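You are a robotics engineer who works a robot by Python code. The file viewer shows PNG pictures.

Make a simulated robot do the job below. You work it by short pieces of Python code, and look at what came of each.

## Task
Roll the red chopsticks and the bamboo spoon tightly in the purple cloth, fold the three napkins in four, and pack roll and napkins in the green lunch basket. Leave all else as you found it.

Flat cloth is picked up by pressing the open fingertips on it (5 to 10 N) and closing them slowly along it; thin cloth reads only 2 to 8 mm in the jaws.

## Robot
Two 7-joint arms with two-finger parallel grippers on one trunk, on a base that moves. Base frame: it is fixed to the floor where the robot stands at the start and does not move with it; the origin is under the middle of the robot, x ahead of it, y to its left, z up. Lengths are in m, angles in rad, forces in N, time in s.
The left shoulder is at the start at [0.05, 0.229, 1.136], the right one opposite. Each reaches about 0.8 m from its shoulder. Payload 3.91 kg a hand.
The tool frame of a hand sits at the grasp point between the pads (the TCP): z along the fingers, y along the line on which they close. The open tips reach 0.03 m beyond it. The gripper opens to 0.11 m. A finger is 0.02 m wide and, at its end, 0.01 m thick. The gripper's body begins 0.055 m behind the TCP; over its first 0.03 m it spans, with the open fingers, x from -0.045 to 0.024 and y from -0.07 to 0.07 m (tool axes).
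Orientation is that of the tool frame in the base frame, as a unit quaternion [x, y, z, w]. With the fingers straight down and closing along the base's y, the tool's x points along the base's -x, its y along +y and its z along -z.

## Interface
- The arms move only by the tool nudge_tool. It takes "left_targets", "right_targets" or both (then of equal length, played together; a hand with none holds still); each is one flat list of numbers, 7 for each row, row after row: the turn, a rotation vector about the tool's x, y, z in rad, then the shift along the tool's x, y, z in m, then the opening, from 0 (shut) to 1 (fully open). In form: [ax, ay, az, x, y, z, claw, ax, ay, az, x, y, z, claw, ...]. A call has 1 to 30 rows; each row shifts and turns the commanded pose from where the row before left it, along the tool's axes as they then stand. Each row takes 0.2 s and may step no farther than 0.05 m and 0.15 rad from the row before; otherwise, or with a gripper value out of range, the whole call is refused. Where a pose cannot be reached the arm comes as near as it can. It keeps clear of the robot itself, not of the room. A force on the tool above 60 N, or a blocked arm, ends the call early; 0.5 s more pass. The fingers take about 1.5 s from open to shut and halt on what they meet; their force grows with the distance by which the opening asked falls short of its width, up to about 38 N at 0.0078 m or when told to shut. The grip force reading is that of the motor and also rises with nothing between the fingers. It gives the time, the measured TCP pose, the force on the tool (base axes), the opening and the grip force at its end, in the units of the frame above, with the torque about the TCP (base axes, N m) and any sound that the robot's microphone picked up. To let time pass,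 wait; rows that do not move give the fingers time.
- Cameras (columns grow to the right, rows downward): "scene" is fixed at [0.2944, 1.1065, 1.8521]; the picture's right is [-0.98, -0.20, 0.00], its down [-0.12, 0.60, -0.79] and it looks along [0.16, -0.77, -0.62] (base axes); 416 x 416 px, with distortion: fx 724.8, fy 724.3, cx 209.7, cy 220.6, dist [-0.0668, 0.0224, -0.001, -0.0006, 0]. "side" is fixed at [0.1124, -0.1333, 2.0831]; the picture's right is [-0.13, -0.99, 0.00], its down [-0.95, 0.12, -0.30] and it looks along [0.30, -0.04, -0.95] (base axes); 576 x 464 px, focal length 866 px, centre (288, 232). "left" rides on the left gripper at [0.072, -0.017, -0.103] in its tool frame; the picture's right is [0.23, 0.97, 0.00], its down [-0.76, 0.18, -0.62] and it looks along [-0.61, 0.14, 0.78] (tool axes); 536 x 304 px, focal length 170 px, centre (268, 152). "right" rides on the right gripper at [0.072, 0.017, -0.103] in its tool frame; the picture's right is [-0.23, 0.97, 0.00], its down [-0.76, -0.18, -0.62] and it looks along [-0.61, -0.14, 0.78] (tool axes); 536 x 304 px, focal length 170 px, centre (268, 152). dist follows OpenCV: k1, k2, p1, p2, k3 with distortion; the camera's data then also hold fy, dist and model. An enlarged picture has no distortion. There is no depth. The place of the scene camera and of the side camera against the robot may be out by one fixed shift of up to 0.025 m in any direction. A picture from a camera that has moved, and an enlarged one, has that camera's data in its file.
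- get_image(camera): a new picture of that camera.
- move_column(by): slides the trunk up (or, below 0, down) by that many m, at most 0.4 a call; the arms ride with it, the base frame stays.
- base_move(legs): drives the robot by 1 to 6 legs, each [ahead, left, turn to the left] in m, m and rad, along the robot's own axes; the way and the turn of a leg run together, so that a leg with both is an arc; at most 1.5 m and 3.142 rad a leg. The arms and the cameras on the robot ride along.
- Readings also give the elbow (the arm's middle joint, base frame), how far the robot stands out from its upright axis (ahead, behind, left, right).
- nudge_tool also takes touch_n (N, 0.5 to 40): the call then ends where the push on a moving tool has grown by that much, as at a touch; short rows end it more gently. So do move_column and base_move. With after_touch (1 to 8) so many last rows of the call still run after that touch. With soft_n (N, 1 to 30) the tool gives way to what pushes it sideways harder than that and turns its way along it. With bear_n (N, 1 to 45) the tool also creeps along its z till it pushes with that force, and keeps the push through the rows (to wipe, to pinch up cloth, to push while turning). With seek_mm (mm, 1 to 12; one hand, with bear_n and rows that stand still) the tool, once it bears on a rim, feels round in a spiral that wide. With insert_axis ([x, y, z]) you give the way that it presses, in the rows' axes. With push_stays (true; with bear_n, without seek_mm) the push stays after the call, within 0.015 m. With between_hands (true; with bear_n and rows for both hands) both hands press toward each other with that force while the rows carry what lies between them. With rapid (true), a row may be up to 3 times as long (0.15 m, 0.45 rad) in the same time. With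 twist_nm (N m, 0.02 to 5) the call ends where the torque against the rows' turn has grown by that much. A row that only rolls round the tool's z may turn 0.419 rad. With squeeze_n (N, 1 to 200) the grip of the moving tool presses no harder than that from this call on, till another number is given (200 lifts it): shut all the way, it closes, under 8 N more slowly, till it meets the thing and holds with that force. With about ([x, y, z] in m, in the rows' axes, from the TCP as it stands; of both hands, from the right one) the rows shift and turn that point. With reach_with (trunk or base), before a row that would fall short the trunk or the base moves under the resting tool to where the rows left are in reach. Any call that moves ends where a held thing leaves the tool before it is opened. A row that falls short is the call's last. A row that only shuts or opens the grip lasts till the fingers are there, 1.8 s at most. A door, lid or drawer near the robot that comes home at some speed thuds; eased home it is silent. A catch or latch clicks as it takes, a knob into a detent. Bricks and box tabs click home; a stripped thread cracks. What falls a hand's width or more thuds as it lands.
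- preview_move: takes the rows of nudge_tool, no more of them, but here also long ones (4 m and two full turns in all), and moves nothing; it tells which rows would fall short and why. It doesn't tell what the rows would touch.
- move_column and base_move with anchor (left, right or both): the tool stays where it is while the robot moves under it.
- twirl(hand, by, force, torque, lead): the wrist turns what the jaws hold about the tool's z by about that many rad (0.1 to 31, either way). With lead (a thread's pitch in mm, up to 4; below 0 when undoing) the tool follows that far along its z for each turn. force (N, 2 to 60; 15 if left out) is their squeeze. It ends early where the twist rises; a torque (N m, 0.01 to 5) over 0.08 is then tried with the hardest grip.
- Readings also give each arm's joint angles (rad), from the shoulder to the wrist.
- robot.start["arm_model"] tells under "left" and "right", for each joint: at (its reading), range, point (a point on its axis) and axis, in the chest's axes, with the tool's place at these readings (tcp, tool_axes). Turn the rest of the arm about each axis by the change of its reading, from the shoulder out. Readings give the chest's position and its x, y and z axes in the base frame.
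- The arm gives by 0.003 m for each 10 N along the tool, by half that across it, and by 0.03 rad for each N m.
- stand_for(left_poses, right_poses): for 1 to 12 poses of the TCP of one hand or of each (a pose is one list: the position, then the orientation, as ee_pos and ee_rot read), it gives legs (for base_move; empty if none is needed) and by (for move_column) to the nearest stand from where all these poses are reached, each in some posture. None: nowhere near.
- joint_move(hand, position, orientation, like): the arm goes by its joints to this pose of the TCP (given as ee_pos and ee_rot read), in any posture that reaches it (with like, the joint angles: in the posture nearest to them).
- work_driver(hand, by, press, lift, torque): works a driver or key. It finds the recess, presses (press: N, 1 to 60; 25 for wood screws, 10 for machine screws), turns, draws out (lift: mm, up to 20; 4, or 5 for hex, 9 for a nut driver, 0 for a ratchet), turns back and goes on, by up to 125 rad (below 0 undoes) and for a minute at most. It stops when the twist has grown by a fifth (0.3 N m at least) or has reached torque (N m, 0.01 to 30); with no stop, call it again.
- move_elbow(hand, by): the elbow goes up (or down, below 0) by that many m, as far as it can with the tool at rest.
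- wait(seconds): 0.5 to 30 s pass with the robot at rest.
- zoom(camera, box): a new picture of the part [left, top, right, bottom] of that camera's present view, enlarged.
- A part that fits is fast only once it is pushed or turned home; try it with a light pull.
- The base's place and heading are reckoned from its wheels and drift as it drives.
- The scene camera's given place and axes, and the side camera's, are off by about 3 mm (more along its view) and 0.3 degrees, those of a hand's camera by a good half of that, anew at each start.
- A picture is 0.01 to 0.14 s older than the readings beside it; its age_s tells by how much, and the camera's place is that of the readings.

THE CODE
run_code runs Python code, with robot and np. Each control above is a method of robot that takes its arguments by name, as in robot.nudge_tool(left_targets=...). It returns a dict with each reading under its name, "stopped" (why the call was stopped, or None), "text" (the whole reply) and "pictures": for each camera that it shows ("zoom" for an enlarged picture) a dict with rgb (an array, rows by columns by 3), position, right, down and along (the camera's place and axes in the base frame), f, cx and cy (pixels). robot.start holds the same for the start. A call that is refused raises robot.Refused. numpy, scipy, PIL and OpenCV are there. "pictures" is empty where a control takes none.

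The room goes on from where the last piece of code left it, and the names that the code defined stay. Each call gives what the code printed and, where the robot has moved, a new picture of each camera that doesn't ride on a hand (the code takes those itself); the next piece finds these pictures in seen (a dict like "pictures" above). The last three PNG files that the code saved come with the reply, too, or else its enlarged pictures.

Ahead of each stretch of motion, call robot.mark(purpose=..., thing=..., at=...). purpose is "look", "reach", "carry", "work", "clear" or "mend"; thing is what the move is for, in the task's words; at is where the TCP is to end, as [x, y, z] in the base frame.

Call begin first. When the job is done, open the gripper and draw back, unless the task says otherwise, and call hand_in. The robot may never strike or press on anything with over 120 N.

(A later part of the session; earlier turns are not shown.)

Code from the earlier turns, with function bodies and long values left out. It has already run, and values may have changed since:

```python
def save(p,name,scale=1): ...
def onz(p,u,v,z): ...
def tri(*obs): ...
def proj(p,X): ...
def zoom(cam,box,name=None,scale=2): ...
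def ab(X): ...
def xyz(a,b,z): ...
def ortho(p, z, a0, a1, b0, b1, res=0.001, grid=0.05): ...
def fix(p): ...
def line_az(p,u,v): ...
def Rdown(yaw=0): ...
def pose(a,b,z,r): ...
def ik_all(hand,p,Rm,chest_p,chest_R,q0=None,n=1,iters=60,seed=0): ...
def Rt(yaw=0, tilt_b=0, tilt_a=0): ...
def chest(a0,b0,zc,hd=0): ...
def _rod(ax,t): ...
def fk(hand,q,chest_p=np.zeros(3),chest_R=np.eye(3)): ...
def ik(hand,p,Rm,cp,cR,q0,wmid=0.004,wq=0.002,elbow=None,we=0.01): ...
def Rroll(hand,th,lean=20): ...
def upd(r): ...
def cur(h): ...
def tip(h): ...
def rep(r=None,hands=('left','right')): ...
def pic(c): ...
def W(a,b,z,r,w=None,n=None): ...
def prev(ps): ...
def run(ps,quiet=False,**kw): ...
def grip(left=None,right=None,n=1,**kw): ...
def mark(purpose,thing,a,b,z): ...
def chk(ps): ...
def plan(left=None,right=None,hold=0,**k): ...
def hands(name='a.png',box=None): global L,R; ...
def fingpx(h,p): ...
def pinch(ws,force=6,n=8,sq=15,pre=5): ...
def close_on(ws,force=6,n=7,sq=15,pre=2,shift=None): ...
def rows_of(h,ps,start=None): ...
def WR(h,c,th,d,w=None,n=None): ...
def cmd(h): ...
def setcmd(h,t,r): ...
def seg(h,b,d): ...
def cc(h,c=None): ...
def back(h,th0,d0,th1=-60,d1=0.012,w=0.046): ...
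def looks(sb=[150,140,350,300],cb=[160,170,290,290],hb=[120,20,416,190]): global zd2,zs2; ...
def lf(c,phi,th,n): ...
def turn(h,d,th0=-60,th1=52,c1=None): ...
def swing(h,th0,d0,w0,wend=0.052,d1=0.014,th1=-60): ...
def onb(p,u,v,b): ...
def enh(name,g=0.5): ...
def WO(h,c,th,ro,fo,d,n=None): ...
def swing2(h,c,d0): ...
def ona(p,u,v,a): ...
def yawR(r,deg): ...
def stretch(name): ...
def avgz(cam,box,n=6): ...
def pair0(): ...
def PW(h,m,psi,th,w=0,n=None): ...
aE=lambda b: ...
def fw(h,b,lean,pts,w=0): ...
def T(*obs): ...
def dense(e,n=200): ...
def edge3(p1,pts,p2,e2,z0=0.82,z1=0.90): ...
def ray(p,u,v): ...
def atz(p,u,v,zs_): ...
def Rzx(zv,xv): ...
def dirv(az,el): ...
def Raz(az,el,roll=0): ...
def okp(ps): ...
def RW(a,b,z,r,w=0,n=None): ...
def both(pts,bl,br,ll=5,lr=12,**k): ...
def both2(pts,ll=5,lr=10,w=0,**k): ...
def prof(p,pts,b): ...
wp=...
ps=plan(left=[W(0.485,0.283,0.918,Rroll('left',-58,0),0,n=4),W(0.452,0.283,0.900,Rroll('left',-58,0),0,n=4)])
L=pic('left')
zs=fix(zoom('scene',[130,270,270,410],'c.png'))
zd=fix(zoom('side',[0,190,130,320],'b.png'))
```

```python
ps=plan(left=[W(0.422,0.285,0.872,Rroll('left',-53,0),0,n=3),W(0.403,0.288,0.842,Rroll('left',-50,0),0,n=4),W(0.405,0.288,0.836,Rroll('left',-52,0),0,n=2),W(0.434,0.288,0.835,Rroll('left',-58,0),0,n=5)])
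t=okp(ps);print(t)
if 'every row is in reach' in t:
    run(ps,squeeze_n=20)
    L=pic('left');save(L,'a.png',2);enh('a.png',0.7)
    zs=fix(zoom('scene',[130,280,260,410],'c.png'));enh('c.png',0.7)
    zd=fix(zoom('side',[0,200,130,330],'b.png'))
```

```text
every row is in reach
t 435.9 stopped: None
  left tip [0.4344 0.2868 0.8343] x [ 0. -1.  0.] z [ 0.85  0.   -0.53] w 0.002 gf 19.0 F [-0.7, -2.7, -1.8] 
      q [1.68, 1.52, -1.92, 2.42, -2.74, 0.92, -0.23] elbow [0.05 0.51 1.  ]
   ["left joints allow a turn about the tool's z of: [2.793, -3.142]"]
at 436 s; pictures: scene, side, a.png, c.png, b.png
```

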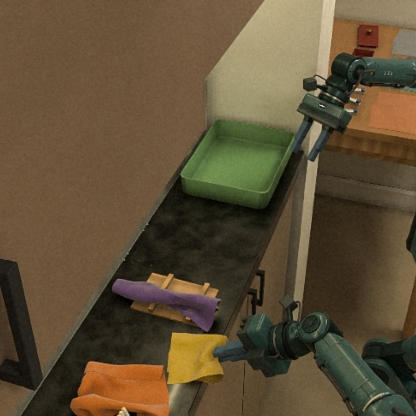

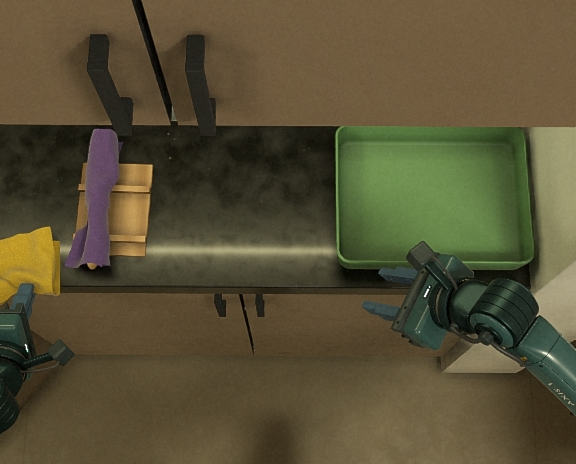

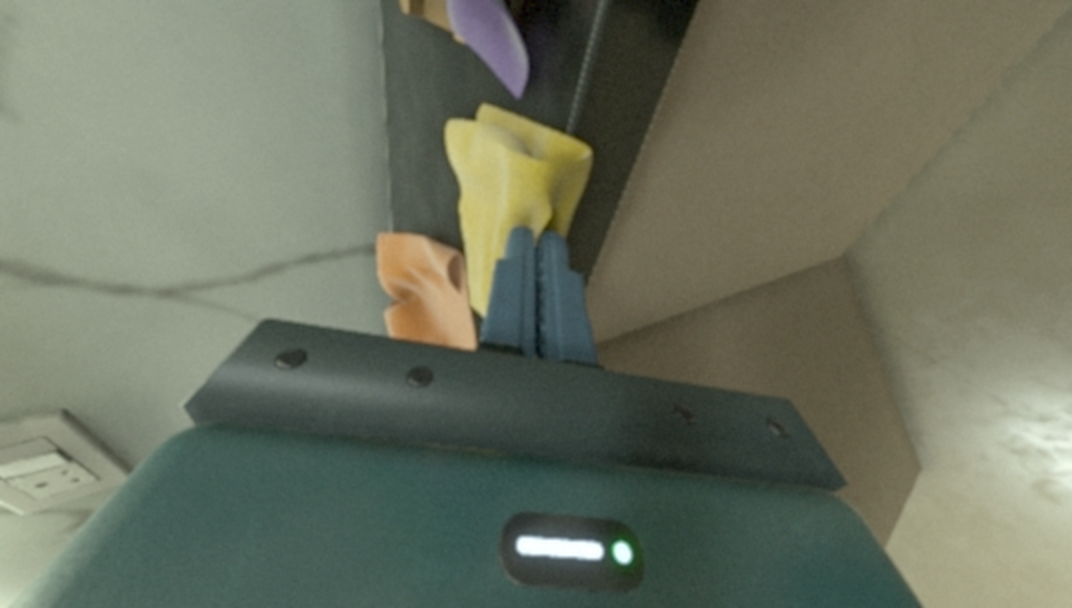

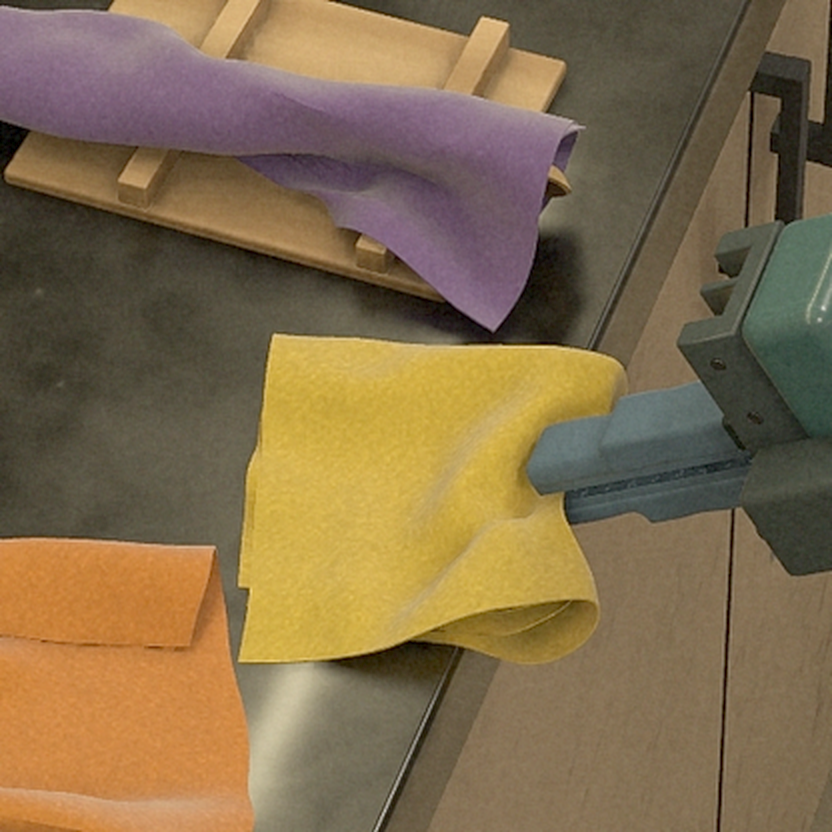

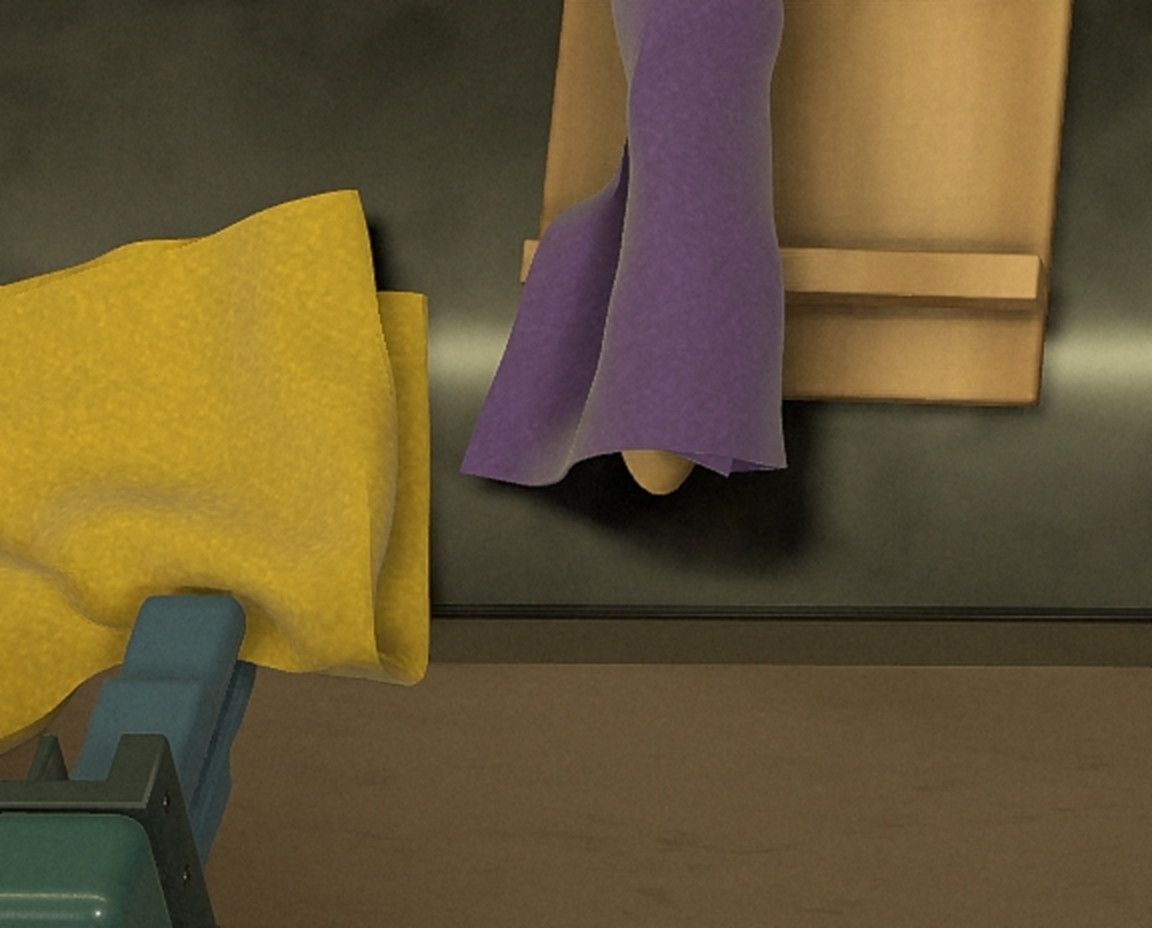

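```python
mark('clear','yellow napkin',0.39,0.29,0.87)
r58=Rroll('left',-58,0)
ps=plan(left=[W(0.440,0.288,0.835,r58,0,n=2)]);run(ps,quiet=True)
grip(left=0.05)
mark('reach','orange napkin',0.47,0.39,0.96)
ps=plan(left=[W(0.412,0.289,0.838,Rroll('left',-52,0),0.05,n=3),W(0.398,0.295,0.875,Rroll('left',-42,0),0.05,n=3),W(0.43,0.35,0.93,yawR(Rroll('left',-22,14),40),0.04),W(0.47,0.40,0.945,Raz(0,68),0.03)])
t=okp(ps);print(t)
if 'every row is in reach' in t:
    run(ps)
    L=pic('left');save(L,'a.png',2);enh('a.png',0.8)
    zs=fix(zoom('scene',[60,290,240,416],'c.png'));enh('c.png',0.7)
```

```text
t 438.0 stopped: None
  left tip [0.4393 0.2875 0.8356] x [-0. -1.  0.] z [ 0.85 -0.   -0.53] w 0.0497 gf 0.0 F [-0.9, -2.8, -1.6] 
      q [1.68, 1.52, -1.92, 2.4, -2.72, 0.91, -0.25] elbow [0.05 0.51 1.  ]
   ["left joints allow a turn about the tool's z of: [2.793, -3.142]"]
every row is in reach
t 442.7 stopped: None
  left tip [0.4705 0.3988 0.9447] x [0.93 0.   0.38] z [ 0.38 -0.   -0.93] w 0.0312 gf 0.0 F [-0.3, -1.0, -0.8] 
      q [2.05, 1.27, -1.71, 1.65, -1.55, 1.52, 0.37] elbow [0.12 0.49 1.06]
   ["left joints allow a turn about the tool's z of: [3.316, -2.618]"]
at 443 s; pictures: scene, side, a.png, c.png
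```

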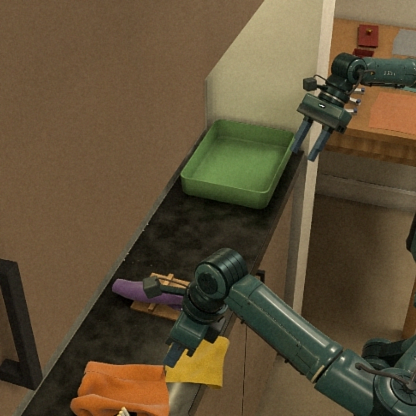

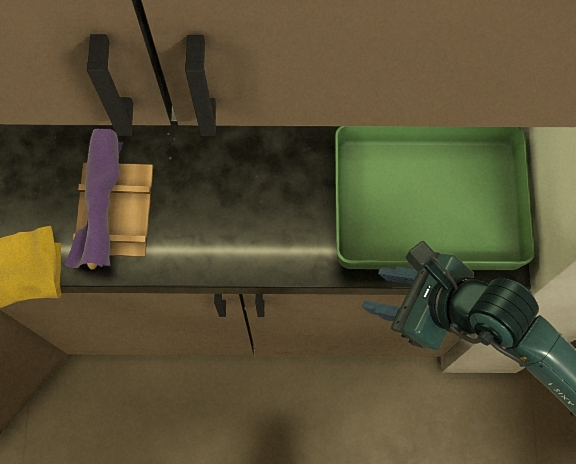

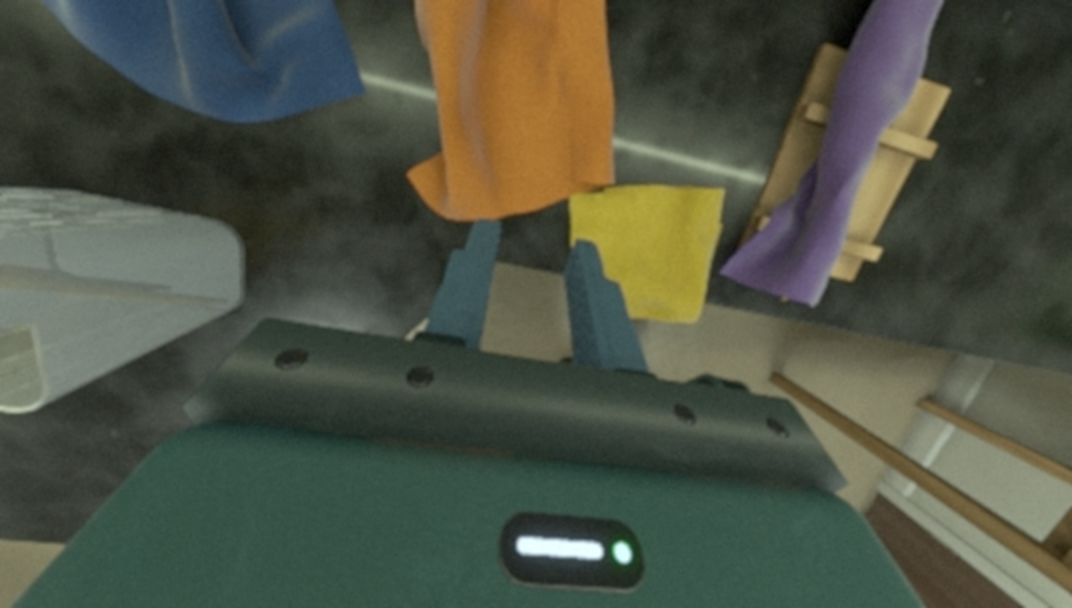

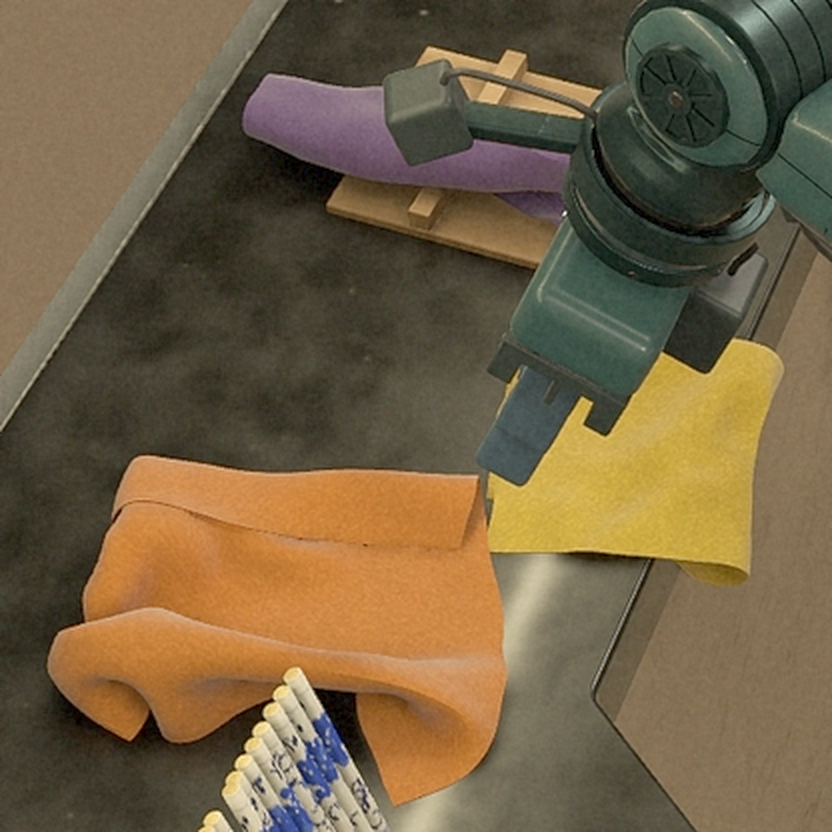

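```python
zl=zoom('left',[180,0,330,125],'a.png');enh('a.png',0.9)
zs=fix(zoom('scene',[115,345,186,416],'c.png'));enh('c.png',0.8)
zs2=fix(zoom('scene',[62,345,133,416],'b.png'));enh('b.png',0.8)
```

```text
at 443 s; pictures: a.png, c.png, b.png
```

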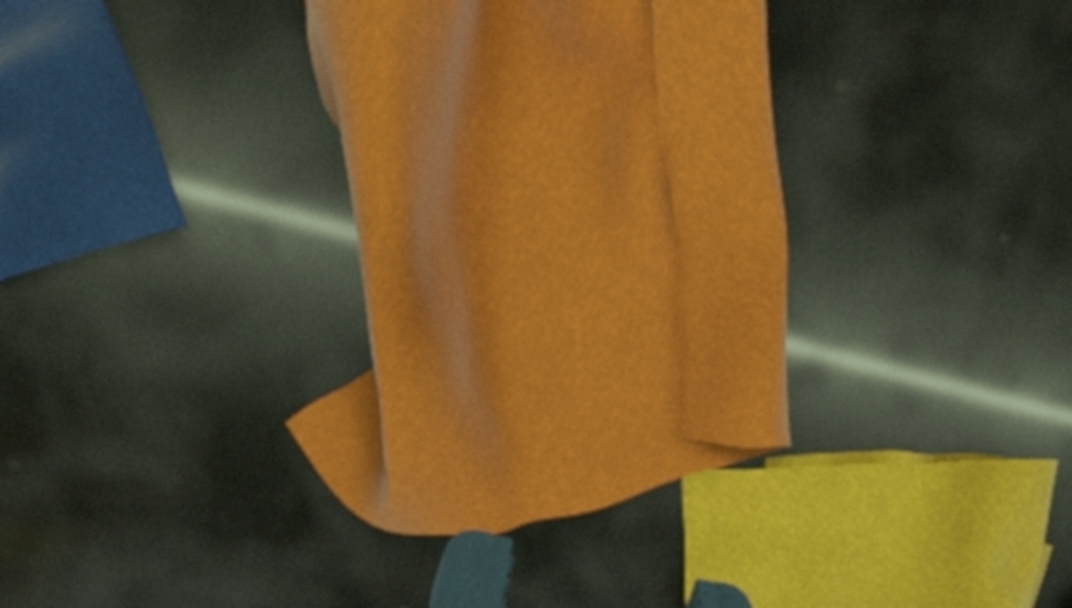

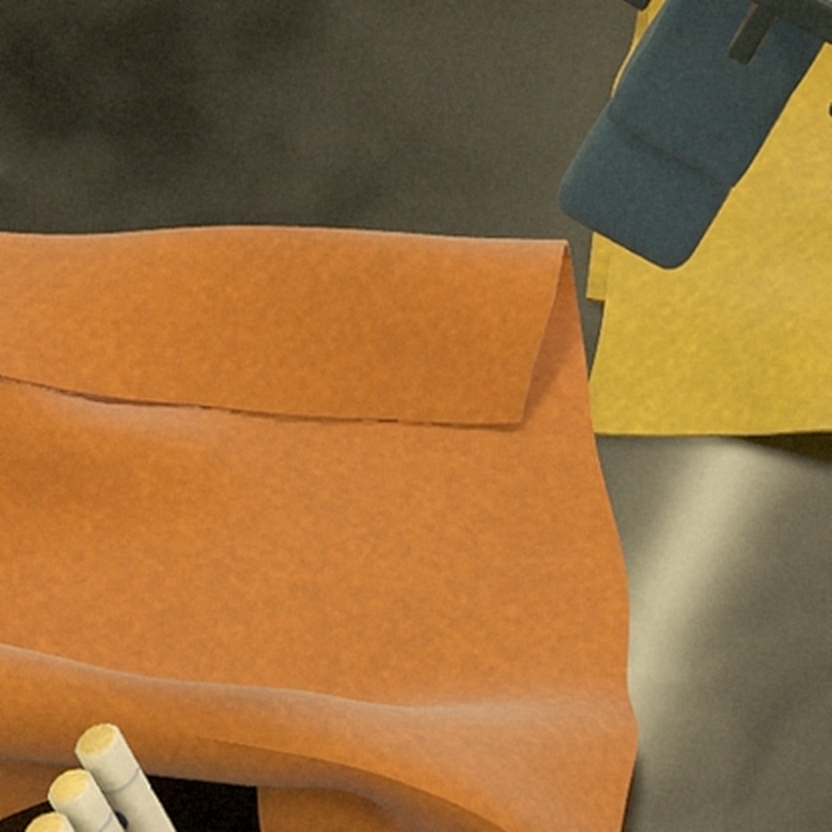

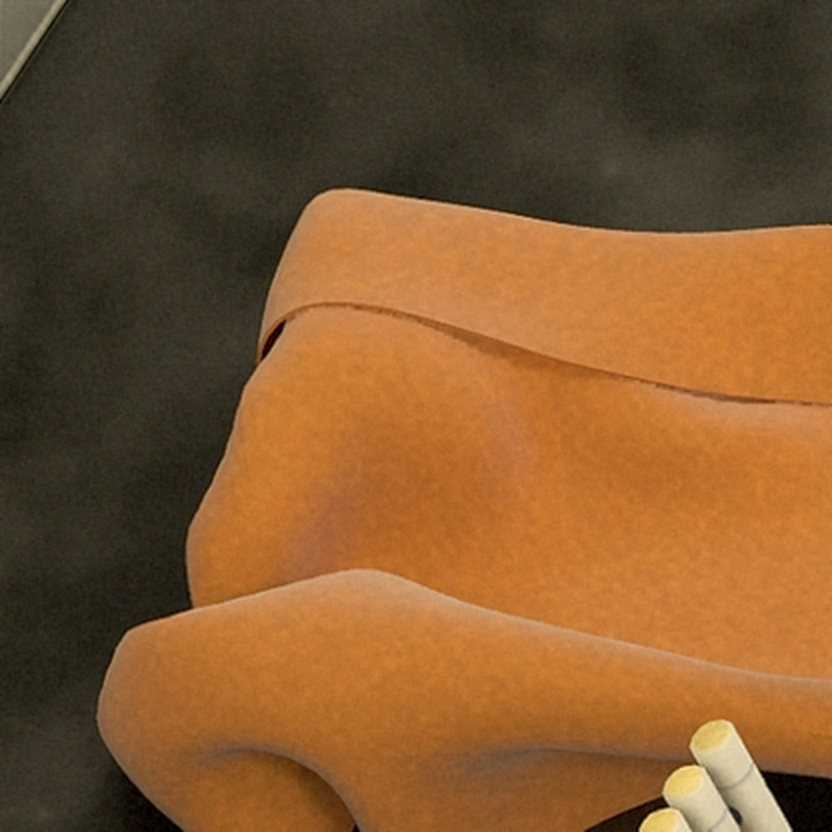

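```python
print('H',T((zl,686,438),(zs,523,422)),'loop',T((zl,790,443),(zs,567,243)))
zs3=fix(zoom('scene',[125,385,185,416],'c.png'));enh('c.png',0.8)
zl2=zoom('left',[190,70,260,120],'a.png');enh('a.png',0.9)
print(zs3['f'],zs3['cx'],zs3['cy'])
```

```text
H [0.5117 0.3691 0.8228] loop [0.5168 0.3373 0.8278]
4985.9 586.1 -1037.1
at 443 s; pictures: c.png, a.png
```

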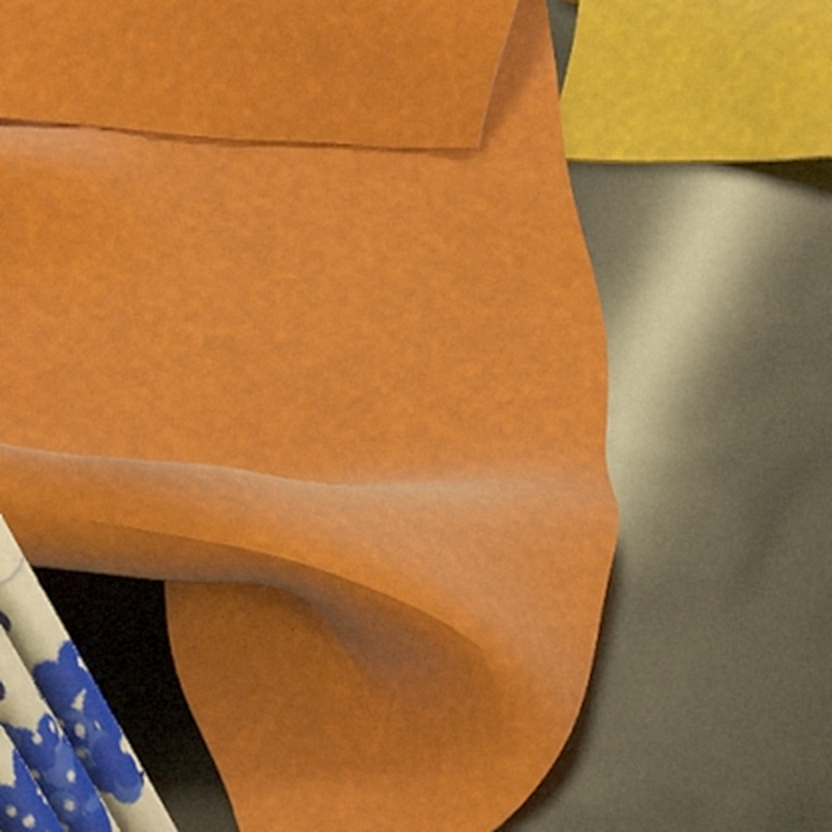

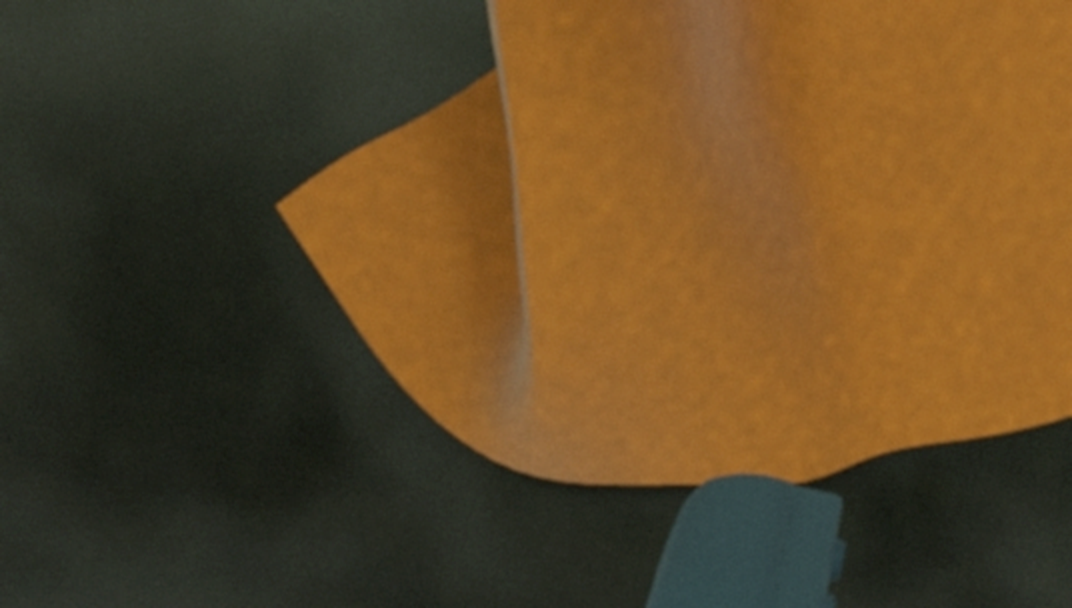

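```python
for u,v in((383,460),(372,360),(357,240),(340,130)):print('left side',atz(zl,u,v,[0.835,0.85]))
for u,v in((480,440),(450,320),(432,200),(455,60)):print('right slope',atz(zl,u,v,[0.84]))
for u,v in((480,480),(350,482),(180,462),(0,445)):print('scene top',[np.round(onb(zs3,u/2,v/2,b),3) for b in(0.445,0.46)])
for u,v in((300,590),(170,580),(40,567)):print('scene low',[np.round(onb(zs3,u/2,v/2,b),3) for b in(0.46,0.475)])
print('N',atz(zl,287,424,0.826),'blue corner',atz(zl,186,226,0.826))
print('holder',atz(L,243,240,0.825),atz(L,243,300,0.825))
```

```text
left side [array([0.4866, 0.4587, 0.835 ]), array([0.4867, 0.4562, 0.85  ])]
left side [array([0.5128, 0.4654, 0.835 ]), array([0.5113, 0.4626, 0.85  ])]
left side [array([0.5419, 0.4735, 0.835 ]), array([0.5388, 0.4702, 0.85  ])]
left side [array([0.5666, 0.4811, 0.835 ]), array([0.562 , 0.4774, 0.85  ])]
right slope [array([0.498 , 0.4316, 0.84  ])]
right slope [array([0.5272, 0.4451, 0.84  ])]
right slope [array([0.5549, 0.4544, 0.84  ])]
right slope [array([0.5874, 0.4536, 0.84  ])]
scene top [array([0.478, 0.445, 0.86 ]), array([0.471, 0.46 , 0.882])]
scene top [array([0.496, 0.445, 0.853]), array([0.488, 0.46 , 0.874])]
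scene top [array([0.519, 0.445, 0.847]), array([0.511, 0.46 , 0.869])]
scene top [array([0.544, 0.445, 0.84 ]), array([0.535, 0.46 , 0.862])]
scene low [array([0.496, 0.46 , 0.85 ]), array([0.489, 0.475, 0.872])]
scene low [array([0.514, 0.46 , 0.844]), array([0.506, 0.475, 0.866])]
scene low [array([0.532, 0.46 , 0.839]), array([0.523, 0.475, 0.862])]
N [array([0.4907, 0.489 , 0.826 ])] blue corner [array([0.5363, 0.5213, 0.826 ])]
holder [array([0.4194, 0.5999, 0.825 ])] [array([0.3724, 0.6007, 0.825 ])]
at 443 s; pictures: none, as the robot has not moved
```

```python
rg=Raz(12,75);d=dirv(12,75);g=np.array([0.513,0.453,0.837])
mark('reach','orange napkin, ridge',*(g-0.03*d))
ps=plan(left=[W(*(g-0.05*d),rg,0.045),W(*g,rg,0.045,n=5)])
t=okp(ps);print(t)
if 'every row is in reach' in t:
    run(ps)
    zl=zoom('left',[150,20,386,190],'b.png')
    grip(left=0,squeeze_n=10)
    L=zoom('left',[150,20,386,190],'a.png')
    zs=fix(zoom('scene',[60,290,240,416],'c.png'));enh('c.png',0.7)
```

```text
every row is in reach
t 445.0 stopped: None
  left tip [0.5132 0.4539 0.8369] x [0.95 0.2  0.26] z [ 0.25  0.06 -0.97] w 0.0449 gf 0.2 F [-0.6, -0.6, -0.4] 
      q [1.81, 1.14, -1.78, 1.33, -1.58, 1.36, 0.39] elbow [0.16 0.47 1.04]
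   ["left joints allow a turn about the tool's z of: [3.316, -2.618]"]
t 447.8 stopped: None
  left tip [0.5134 0.4537 0.8369] x [0.95 0.2  0.26] z [ 0.25  0.06 -0.97] w 0.0086 gf 19.1 F [-0.1, -0.8, -0.3] 
      q [1.81, 1.14, -1.78, 1.33, -1.58, 1.36, 0.39] elbow [0.16 0.47 1.04]
   ["left joints allow a turn about the tool's z of: [3.316, -2.618]"]
at 448 s; pictures: scene, side, b.png, a.png, c.png
```

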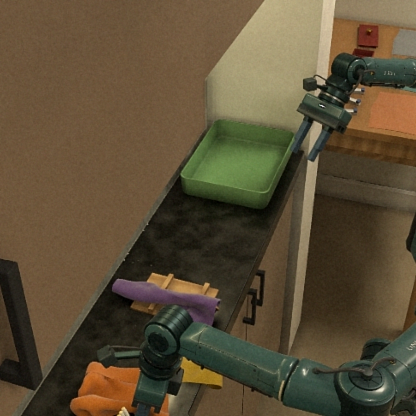

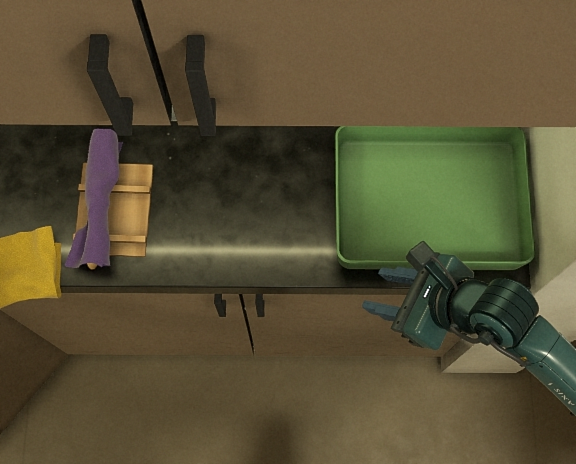

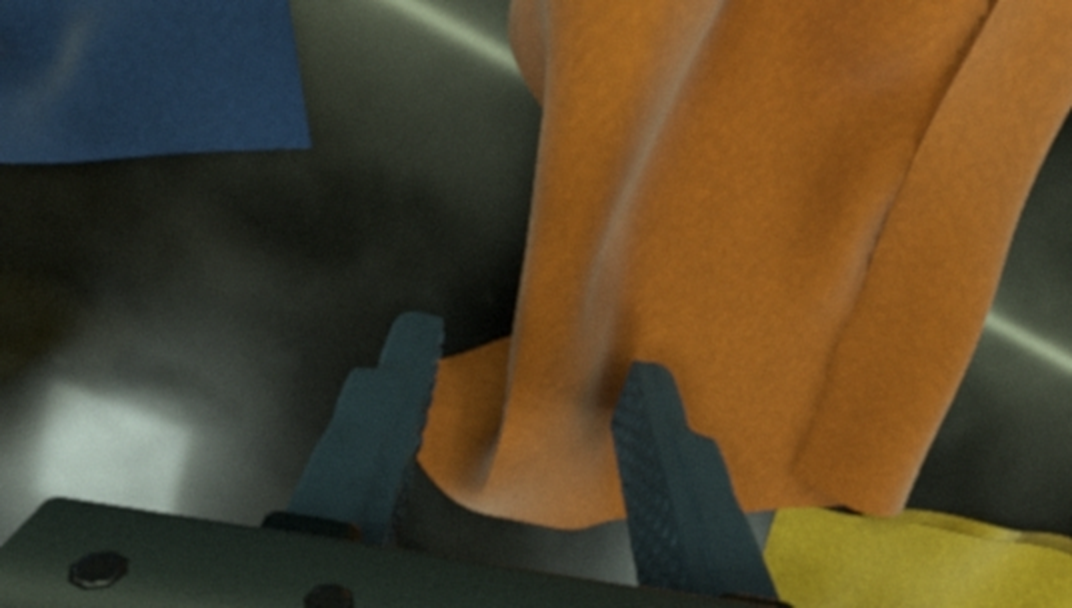

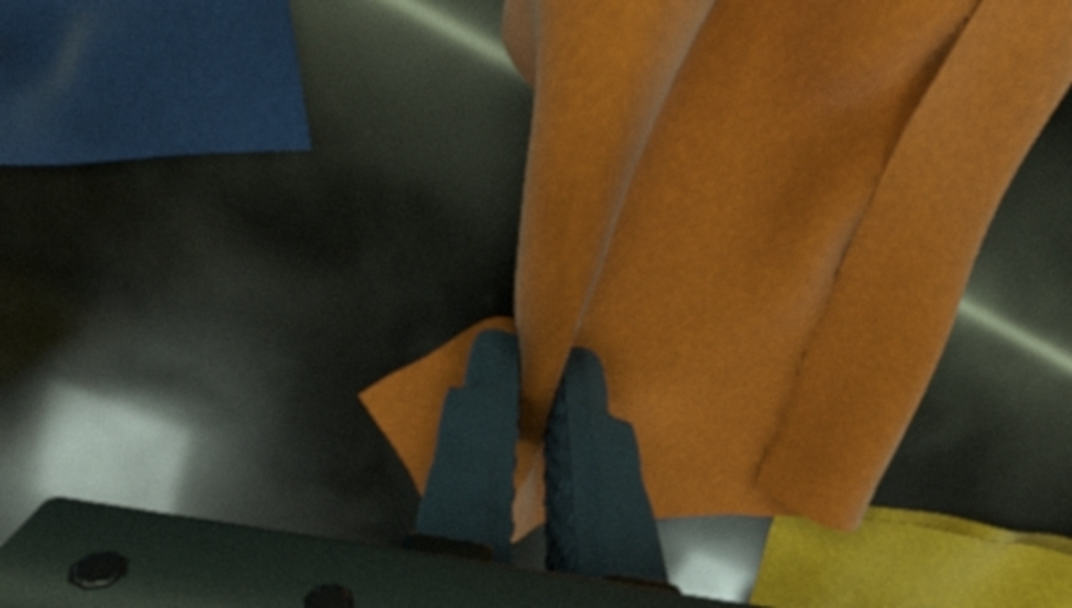

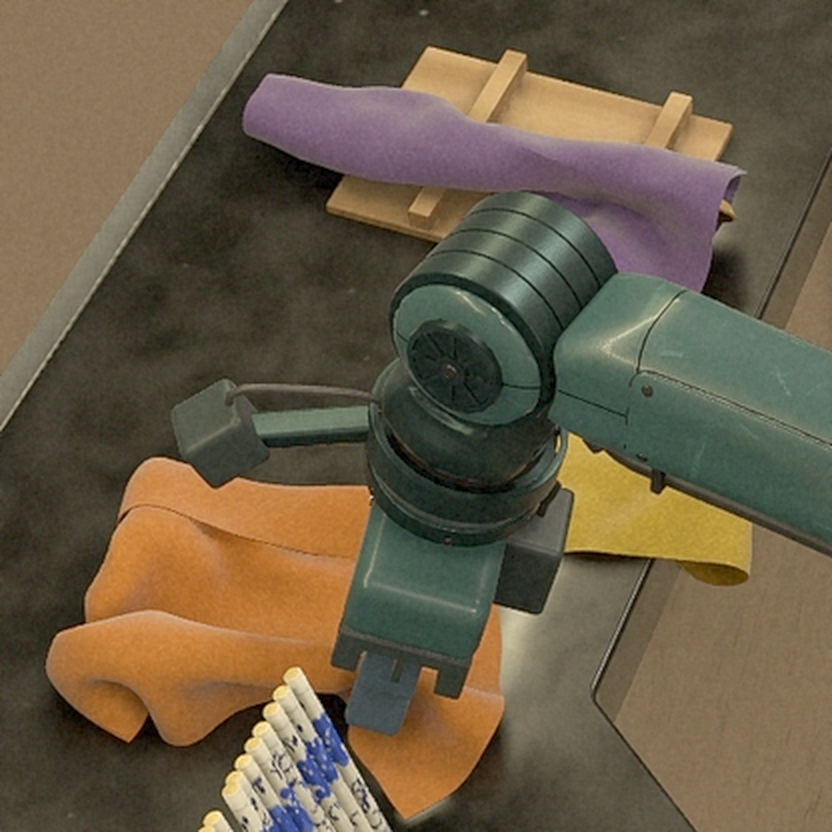

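```python
mark('carry','orange napkin, to the free part of the counter',0.52,0.0,1.12)
ps=plan(left=[W(0.535,0.457,0.865,Raz(10,70),0),W(0.565,0.455,0.94,Raz(5,58),0)],dl=0.02)
run(ps,squeeze_n=10)
Lb1=pic('left');save(Lb1,'b.png',2);Lb1z=zoom('left',[40,0,280,140]);Lb1z['rgb']=avgz('left',[40,0,280,140],4)['rgb'].astype(np.uint8)
ps=plan(left=[W(0.565,0.43,1.03,Raz(-5,50),0),W(0.555,0.39,1.11,Raz(-20,45),0)],dl=0.025)
t=okp(ps);print(t)
if 'every row is in reach' in t:
    run(ps)
    save(Lb1z,'a.png',2);enh('a.png',0.6)
    zs=fix(zoom('scene',[20,200,236,416],'c.png'));enh('c.png',0.7)
```

```text
t 449.8 stopped: None
  left tip [0.5649 0.4551 0.9403] x [0.85 0.08 0.53] z [ 0.53  0.04 -0.85] w 0.0086 gf 17.9 F [-0.4, -1.5, -1.2] 
      q [1.93, 1.13, -1.71, 1.29, -1.61, 1.26, 0.25] elbow [0.16 0.47 1.06]
   ["left joints allow a turn about the tool's z of: [3.142, -2.618]"]
every row is in reach
t 452.9 stopped: None
  left tip [0.554  0.3889 1.11  ] x [ 0.66 -0.24  0.71] z [ 0.67 -0.24 -0.71] w 0.0086 gf 18.4 F [-0.8, -1.9, -1.9] 
      q [2.13, 1.06, -1.53, 1.19, -1.36, 1.39, -0.16] elbow [0.16 0.46 1.1 ]
   ["left joints allow a turn about the tool's z of: [2.793, -3.142]"]
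at 453 s; pictures: scene, side, b.png, a.png, c.png
```

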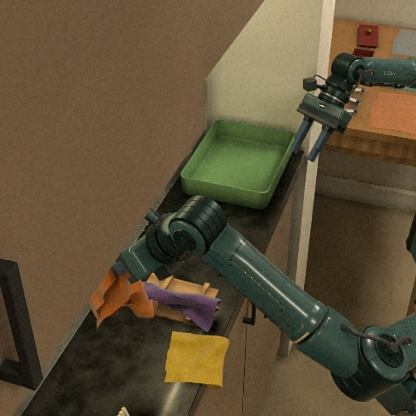

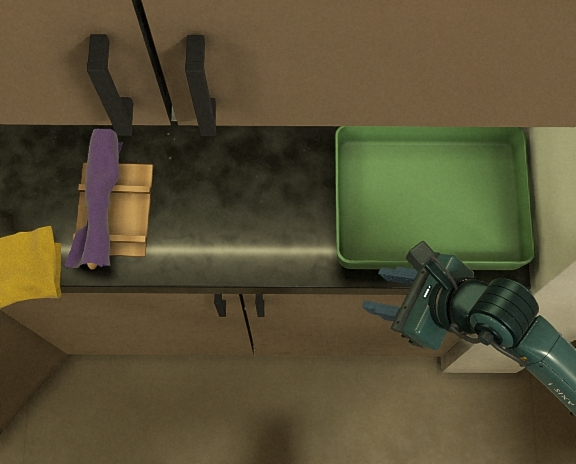

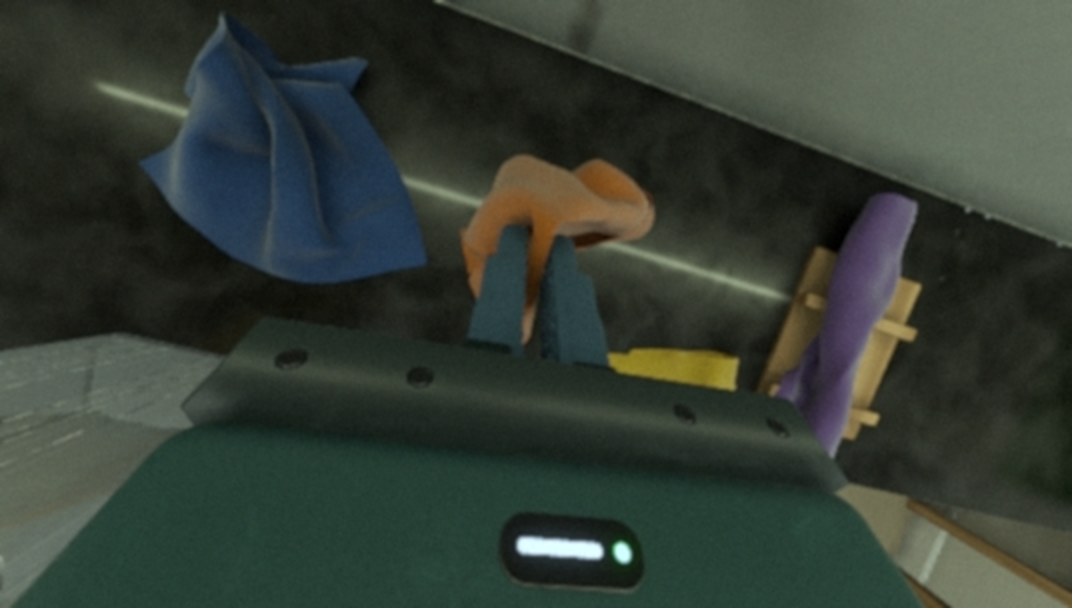

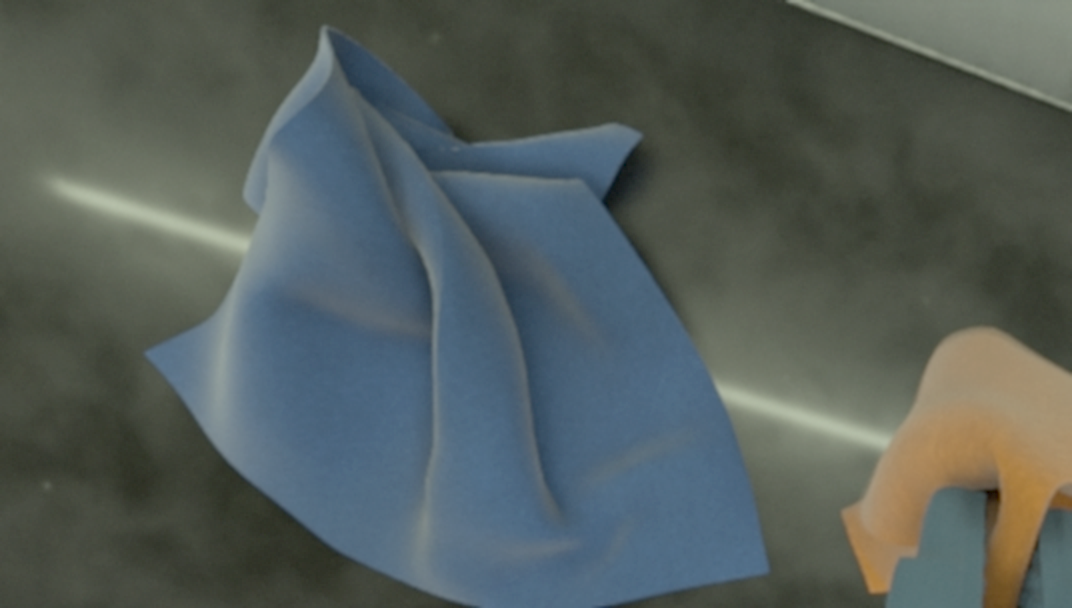

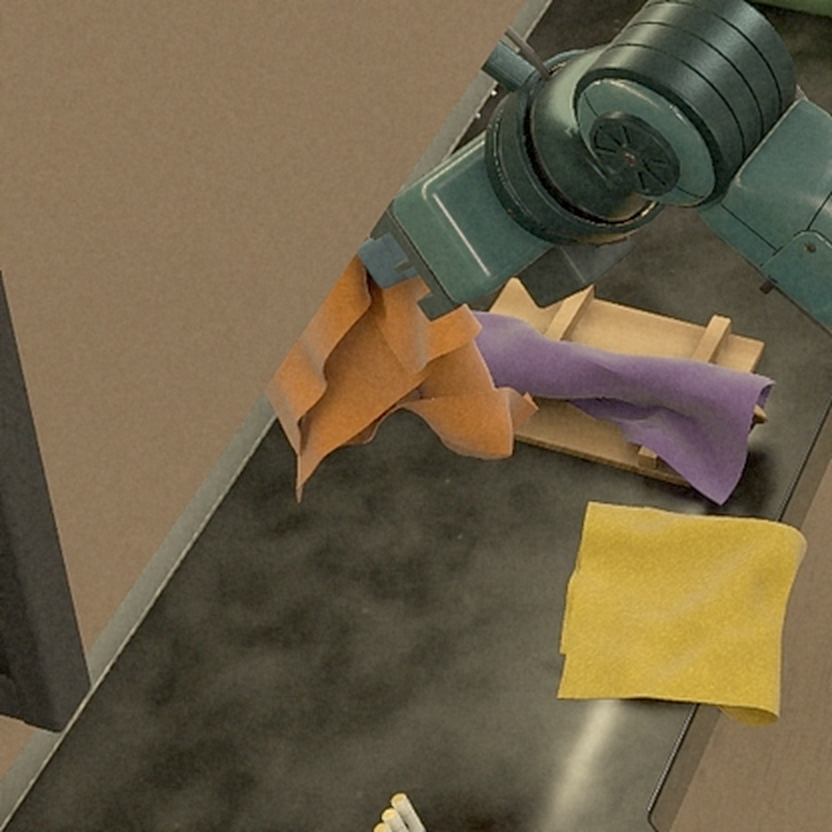

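```python
rl=yawR(Rroll('left',-20,18),10)
ps=plan(left=[W(0.545,0.25,1.125,Raz(-40,48),0),W(0.535,0.11,1.115,Raz(-50,56),0),W(0.53,0.03,1.09,rl,0,n=6)],dl=0.025)
t=okp(ps);print(t)
def look3(cb,sb,hb=None):
    global zs,zd
    hands(box=hb);zs=fix(zoom('scene',cb,'c.png'));enh('c.png',0.75);zd=fix(zoom('side',sb,'b.png'));enh('b.png',0.75)
if 'every row is in reach' in t:
    run(ps);upd(robot.wait(seconds=1.0))
    look3([150,130,280,260],[140,120,320,280])
```

```text
every row is in reach
t 459.3 stopped: None
  left tip [0.5303 0.0309 1.0895] x [ 0.06 -0.95  0.29] z [ 0.38 -0.25 -0.89] w 0.0081 gf 17.0 F [-0.6, -0.9, -1.4] 
      q [2.13, 0.38, -1.54, 1.21, -1.3, 1.52, -0.55] elbow [0.27 0.29 1.16]
   ["left joints allow a turn about the tool's z of: [2.443, -3.665]"]
at 461 s; pictures: scene, side, a.png, c.png, b.png
```

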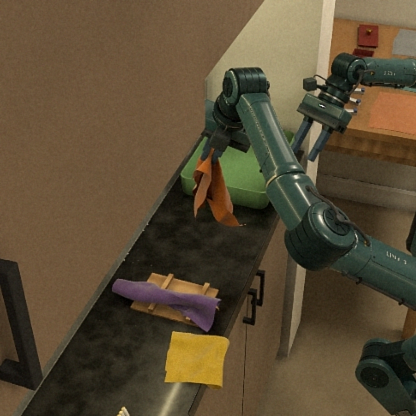

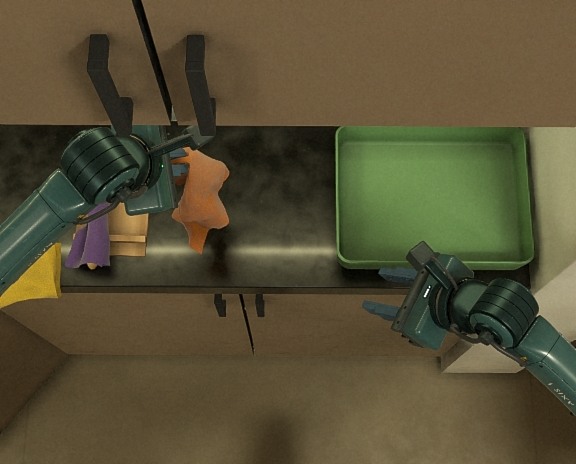

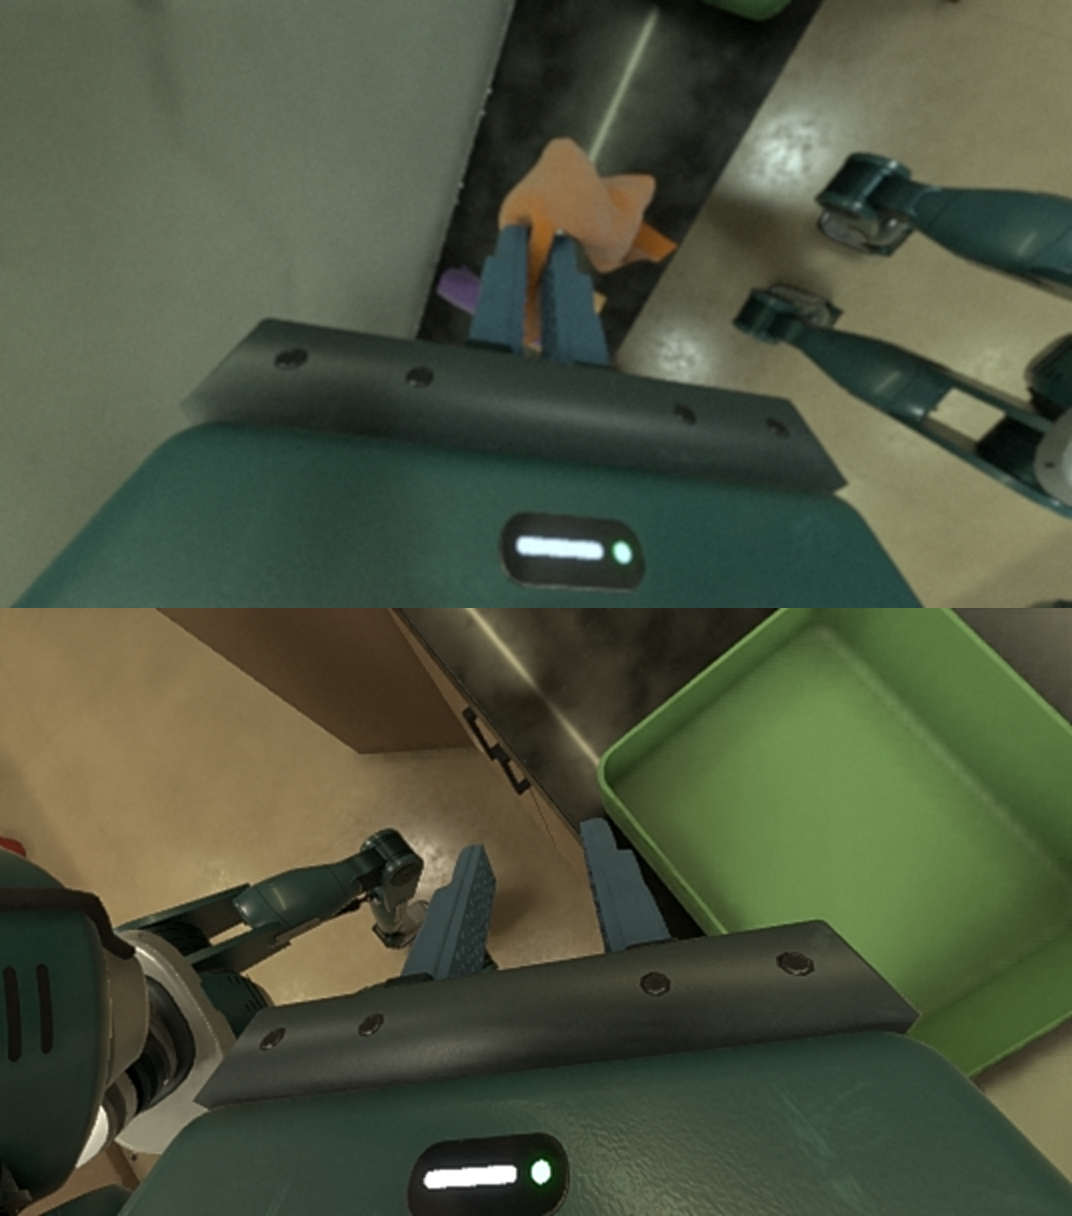

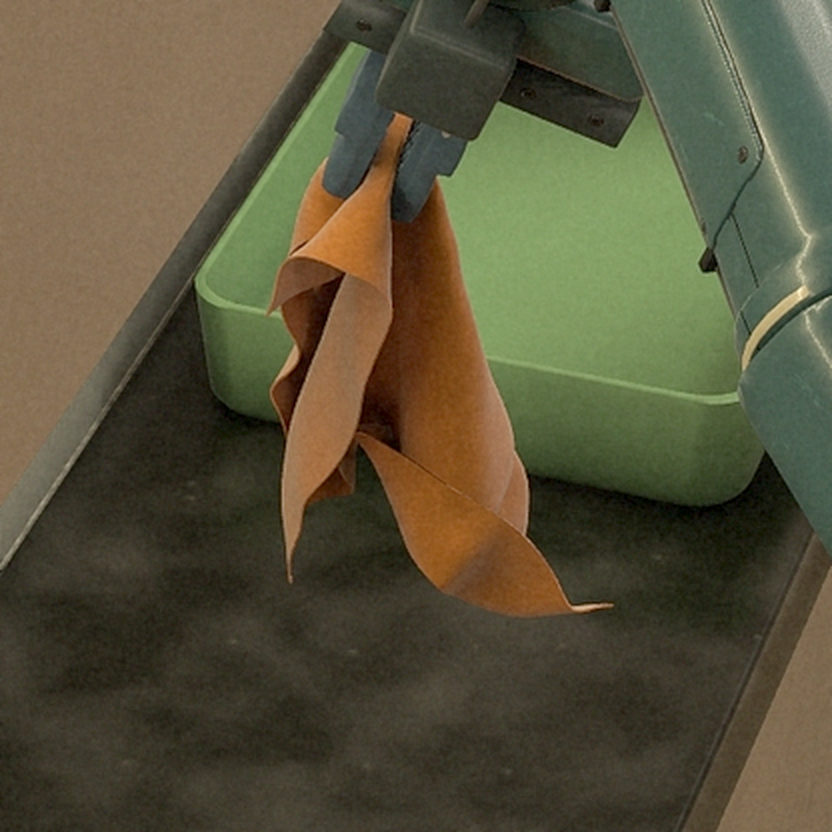

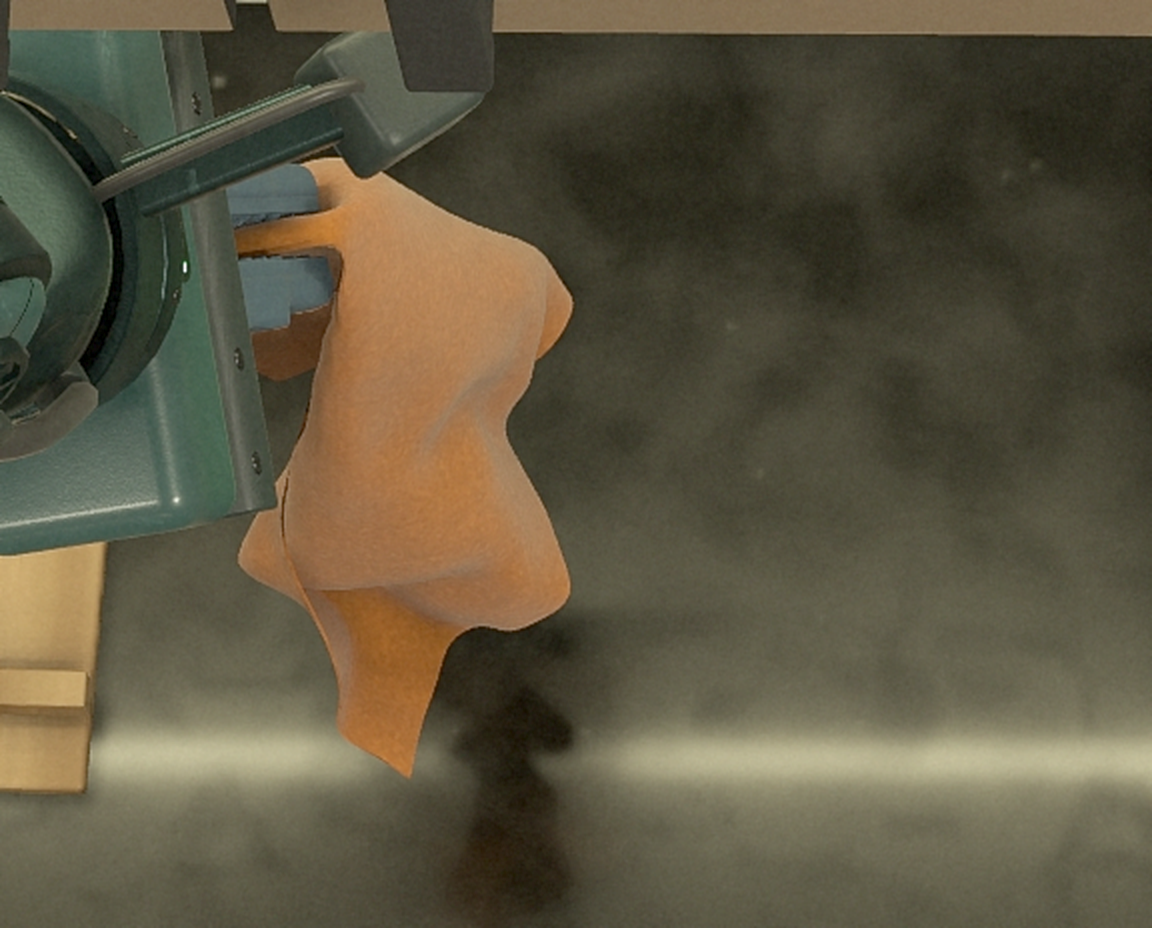

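```python
zs=fix(zoom('scene',[205,195,255,245],'c.png'));enh('c.png',0.7)
zd=fix(zoom('side',[170,210,240,265],'b.png'));enh('b.png',0.7)
zl=zoom('left',[290,80,370,140],'a.png');enh('a.png',0.7)
```

```text
at 461 s; pictures: c.png, b.png, a.png
```

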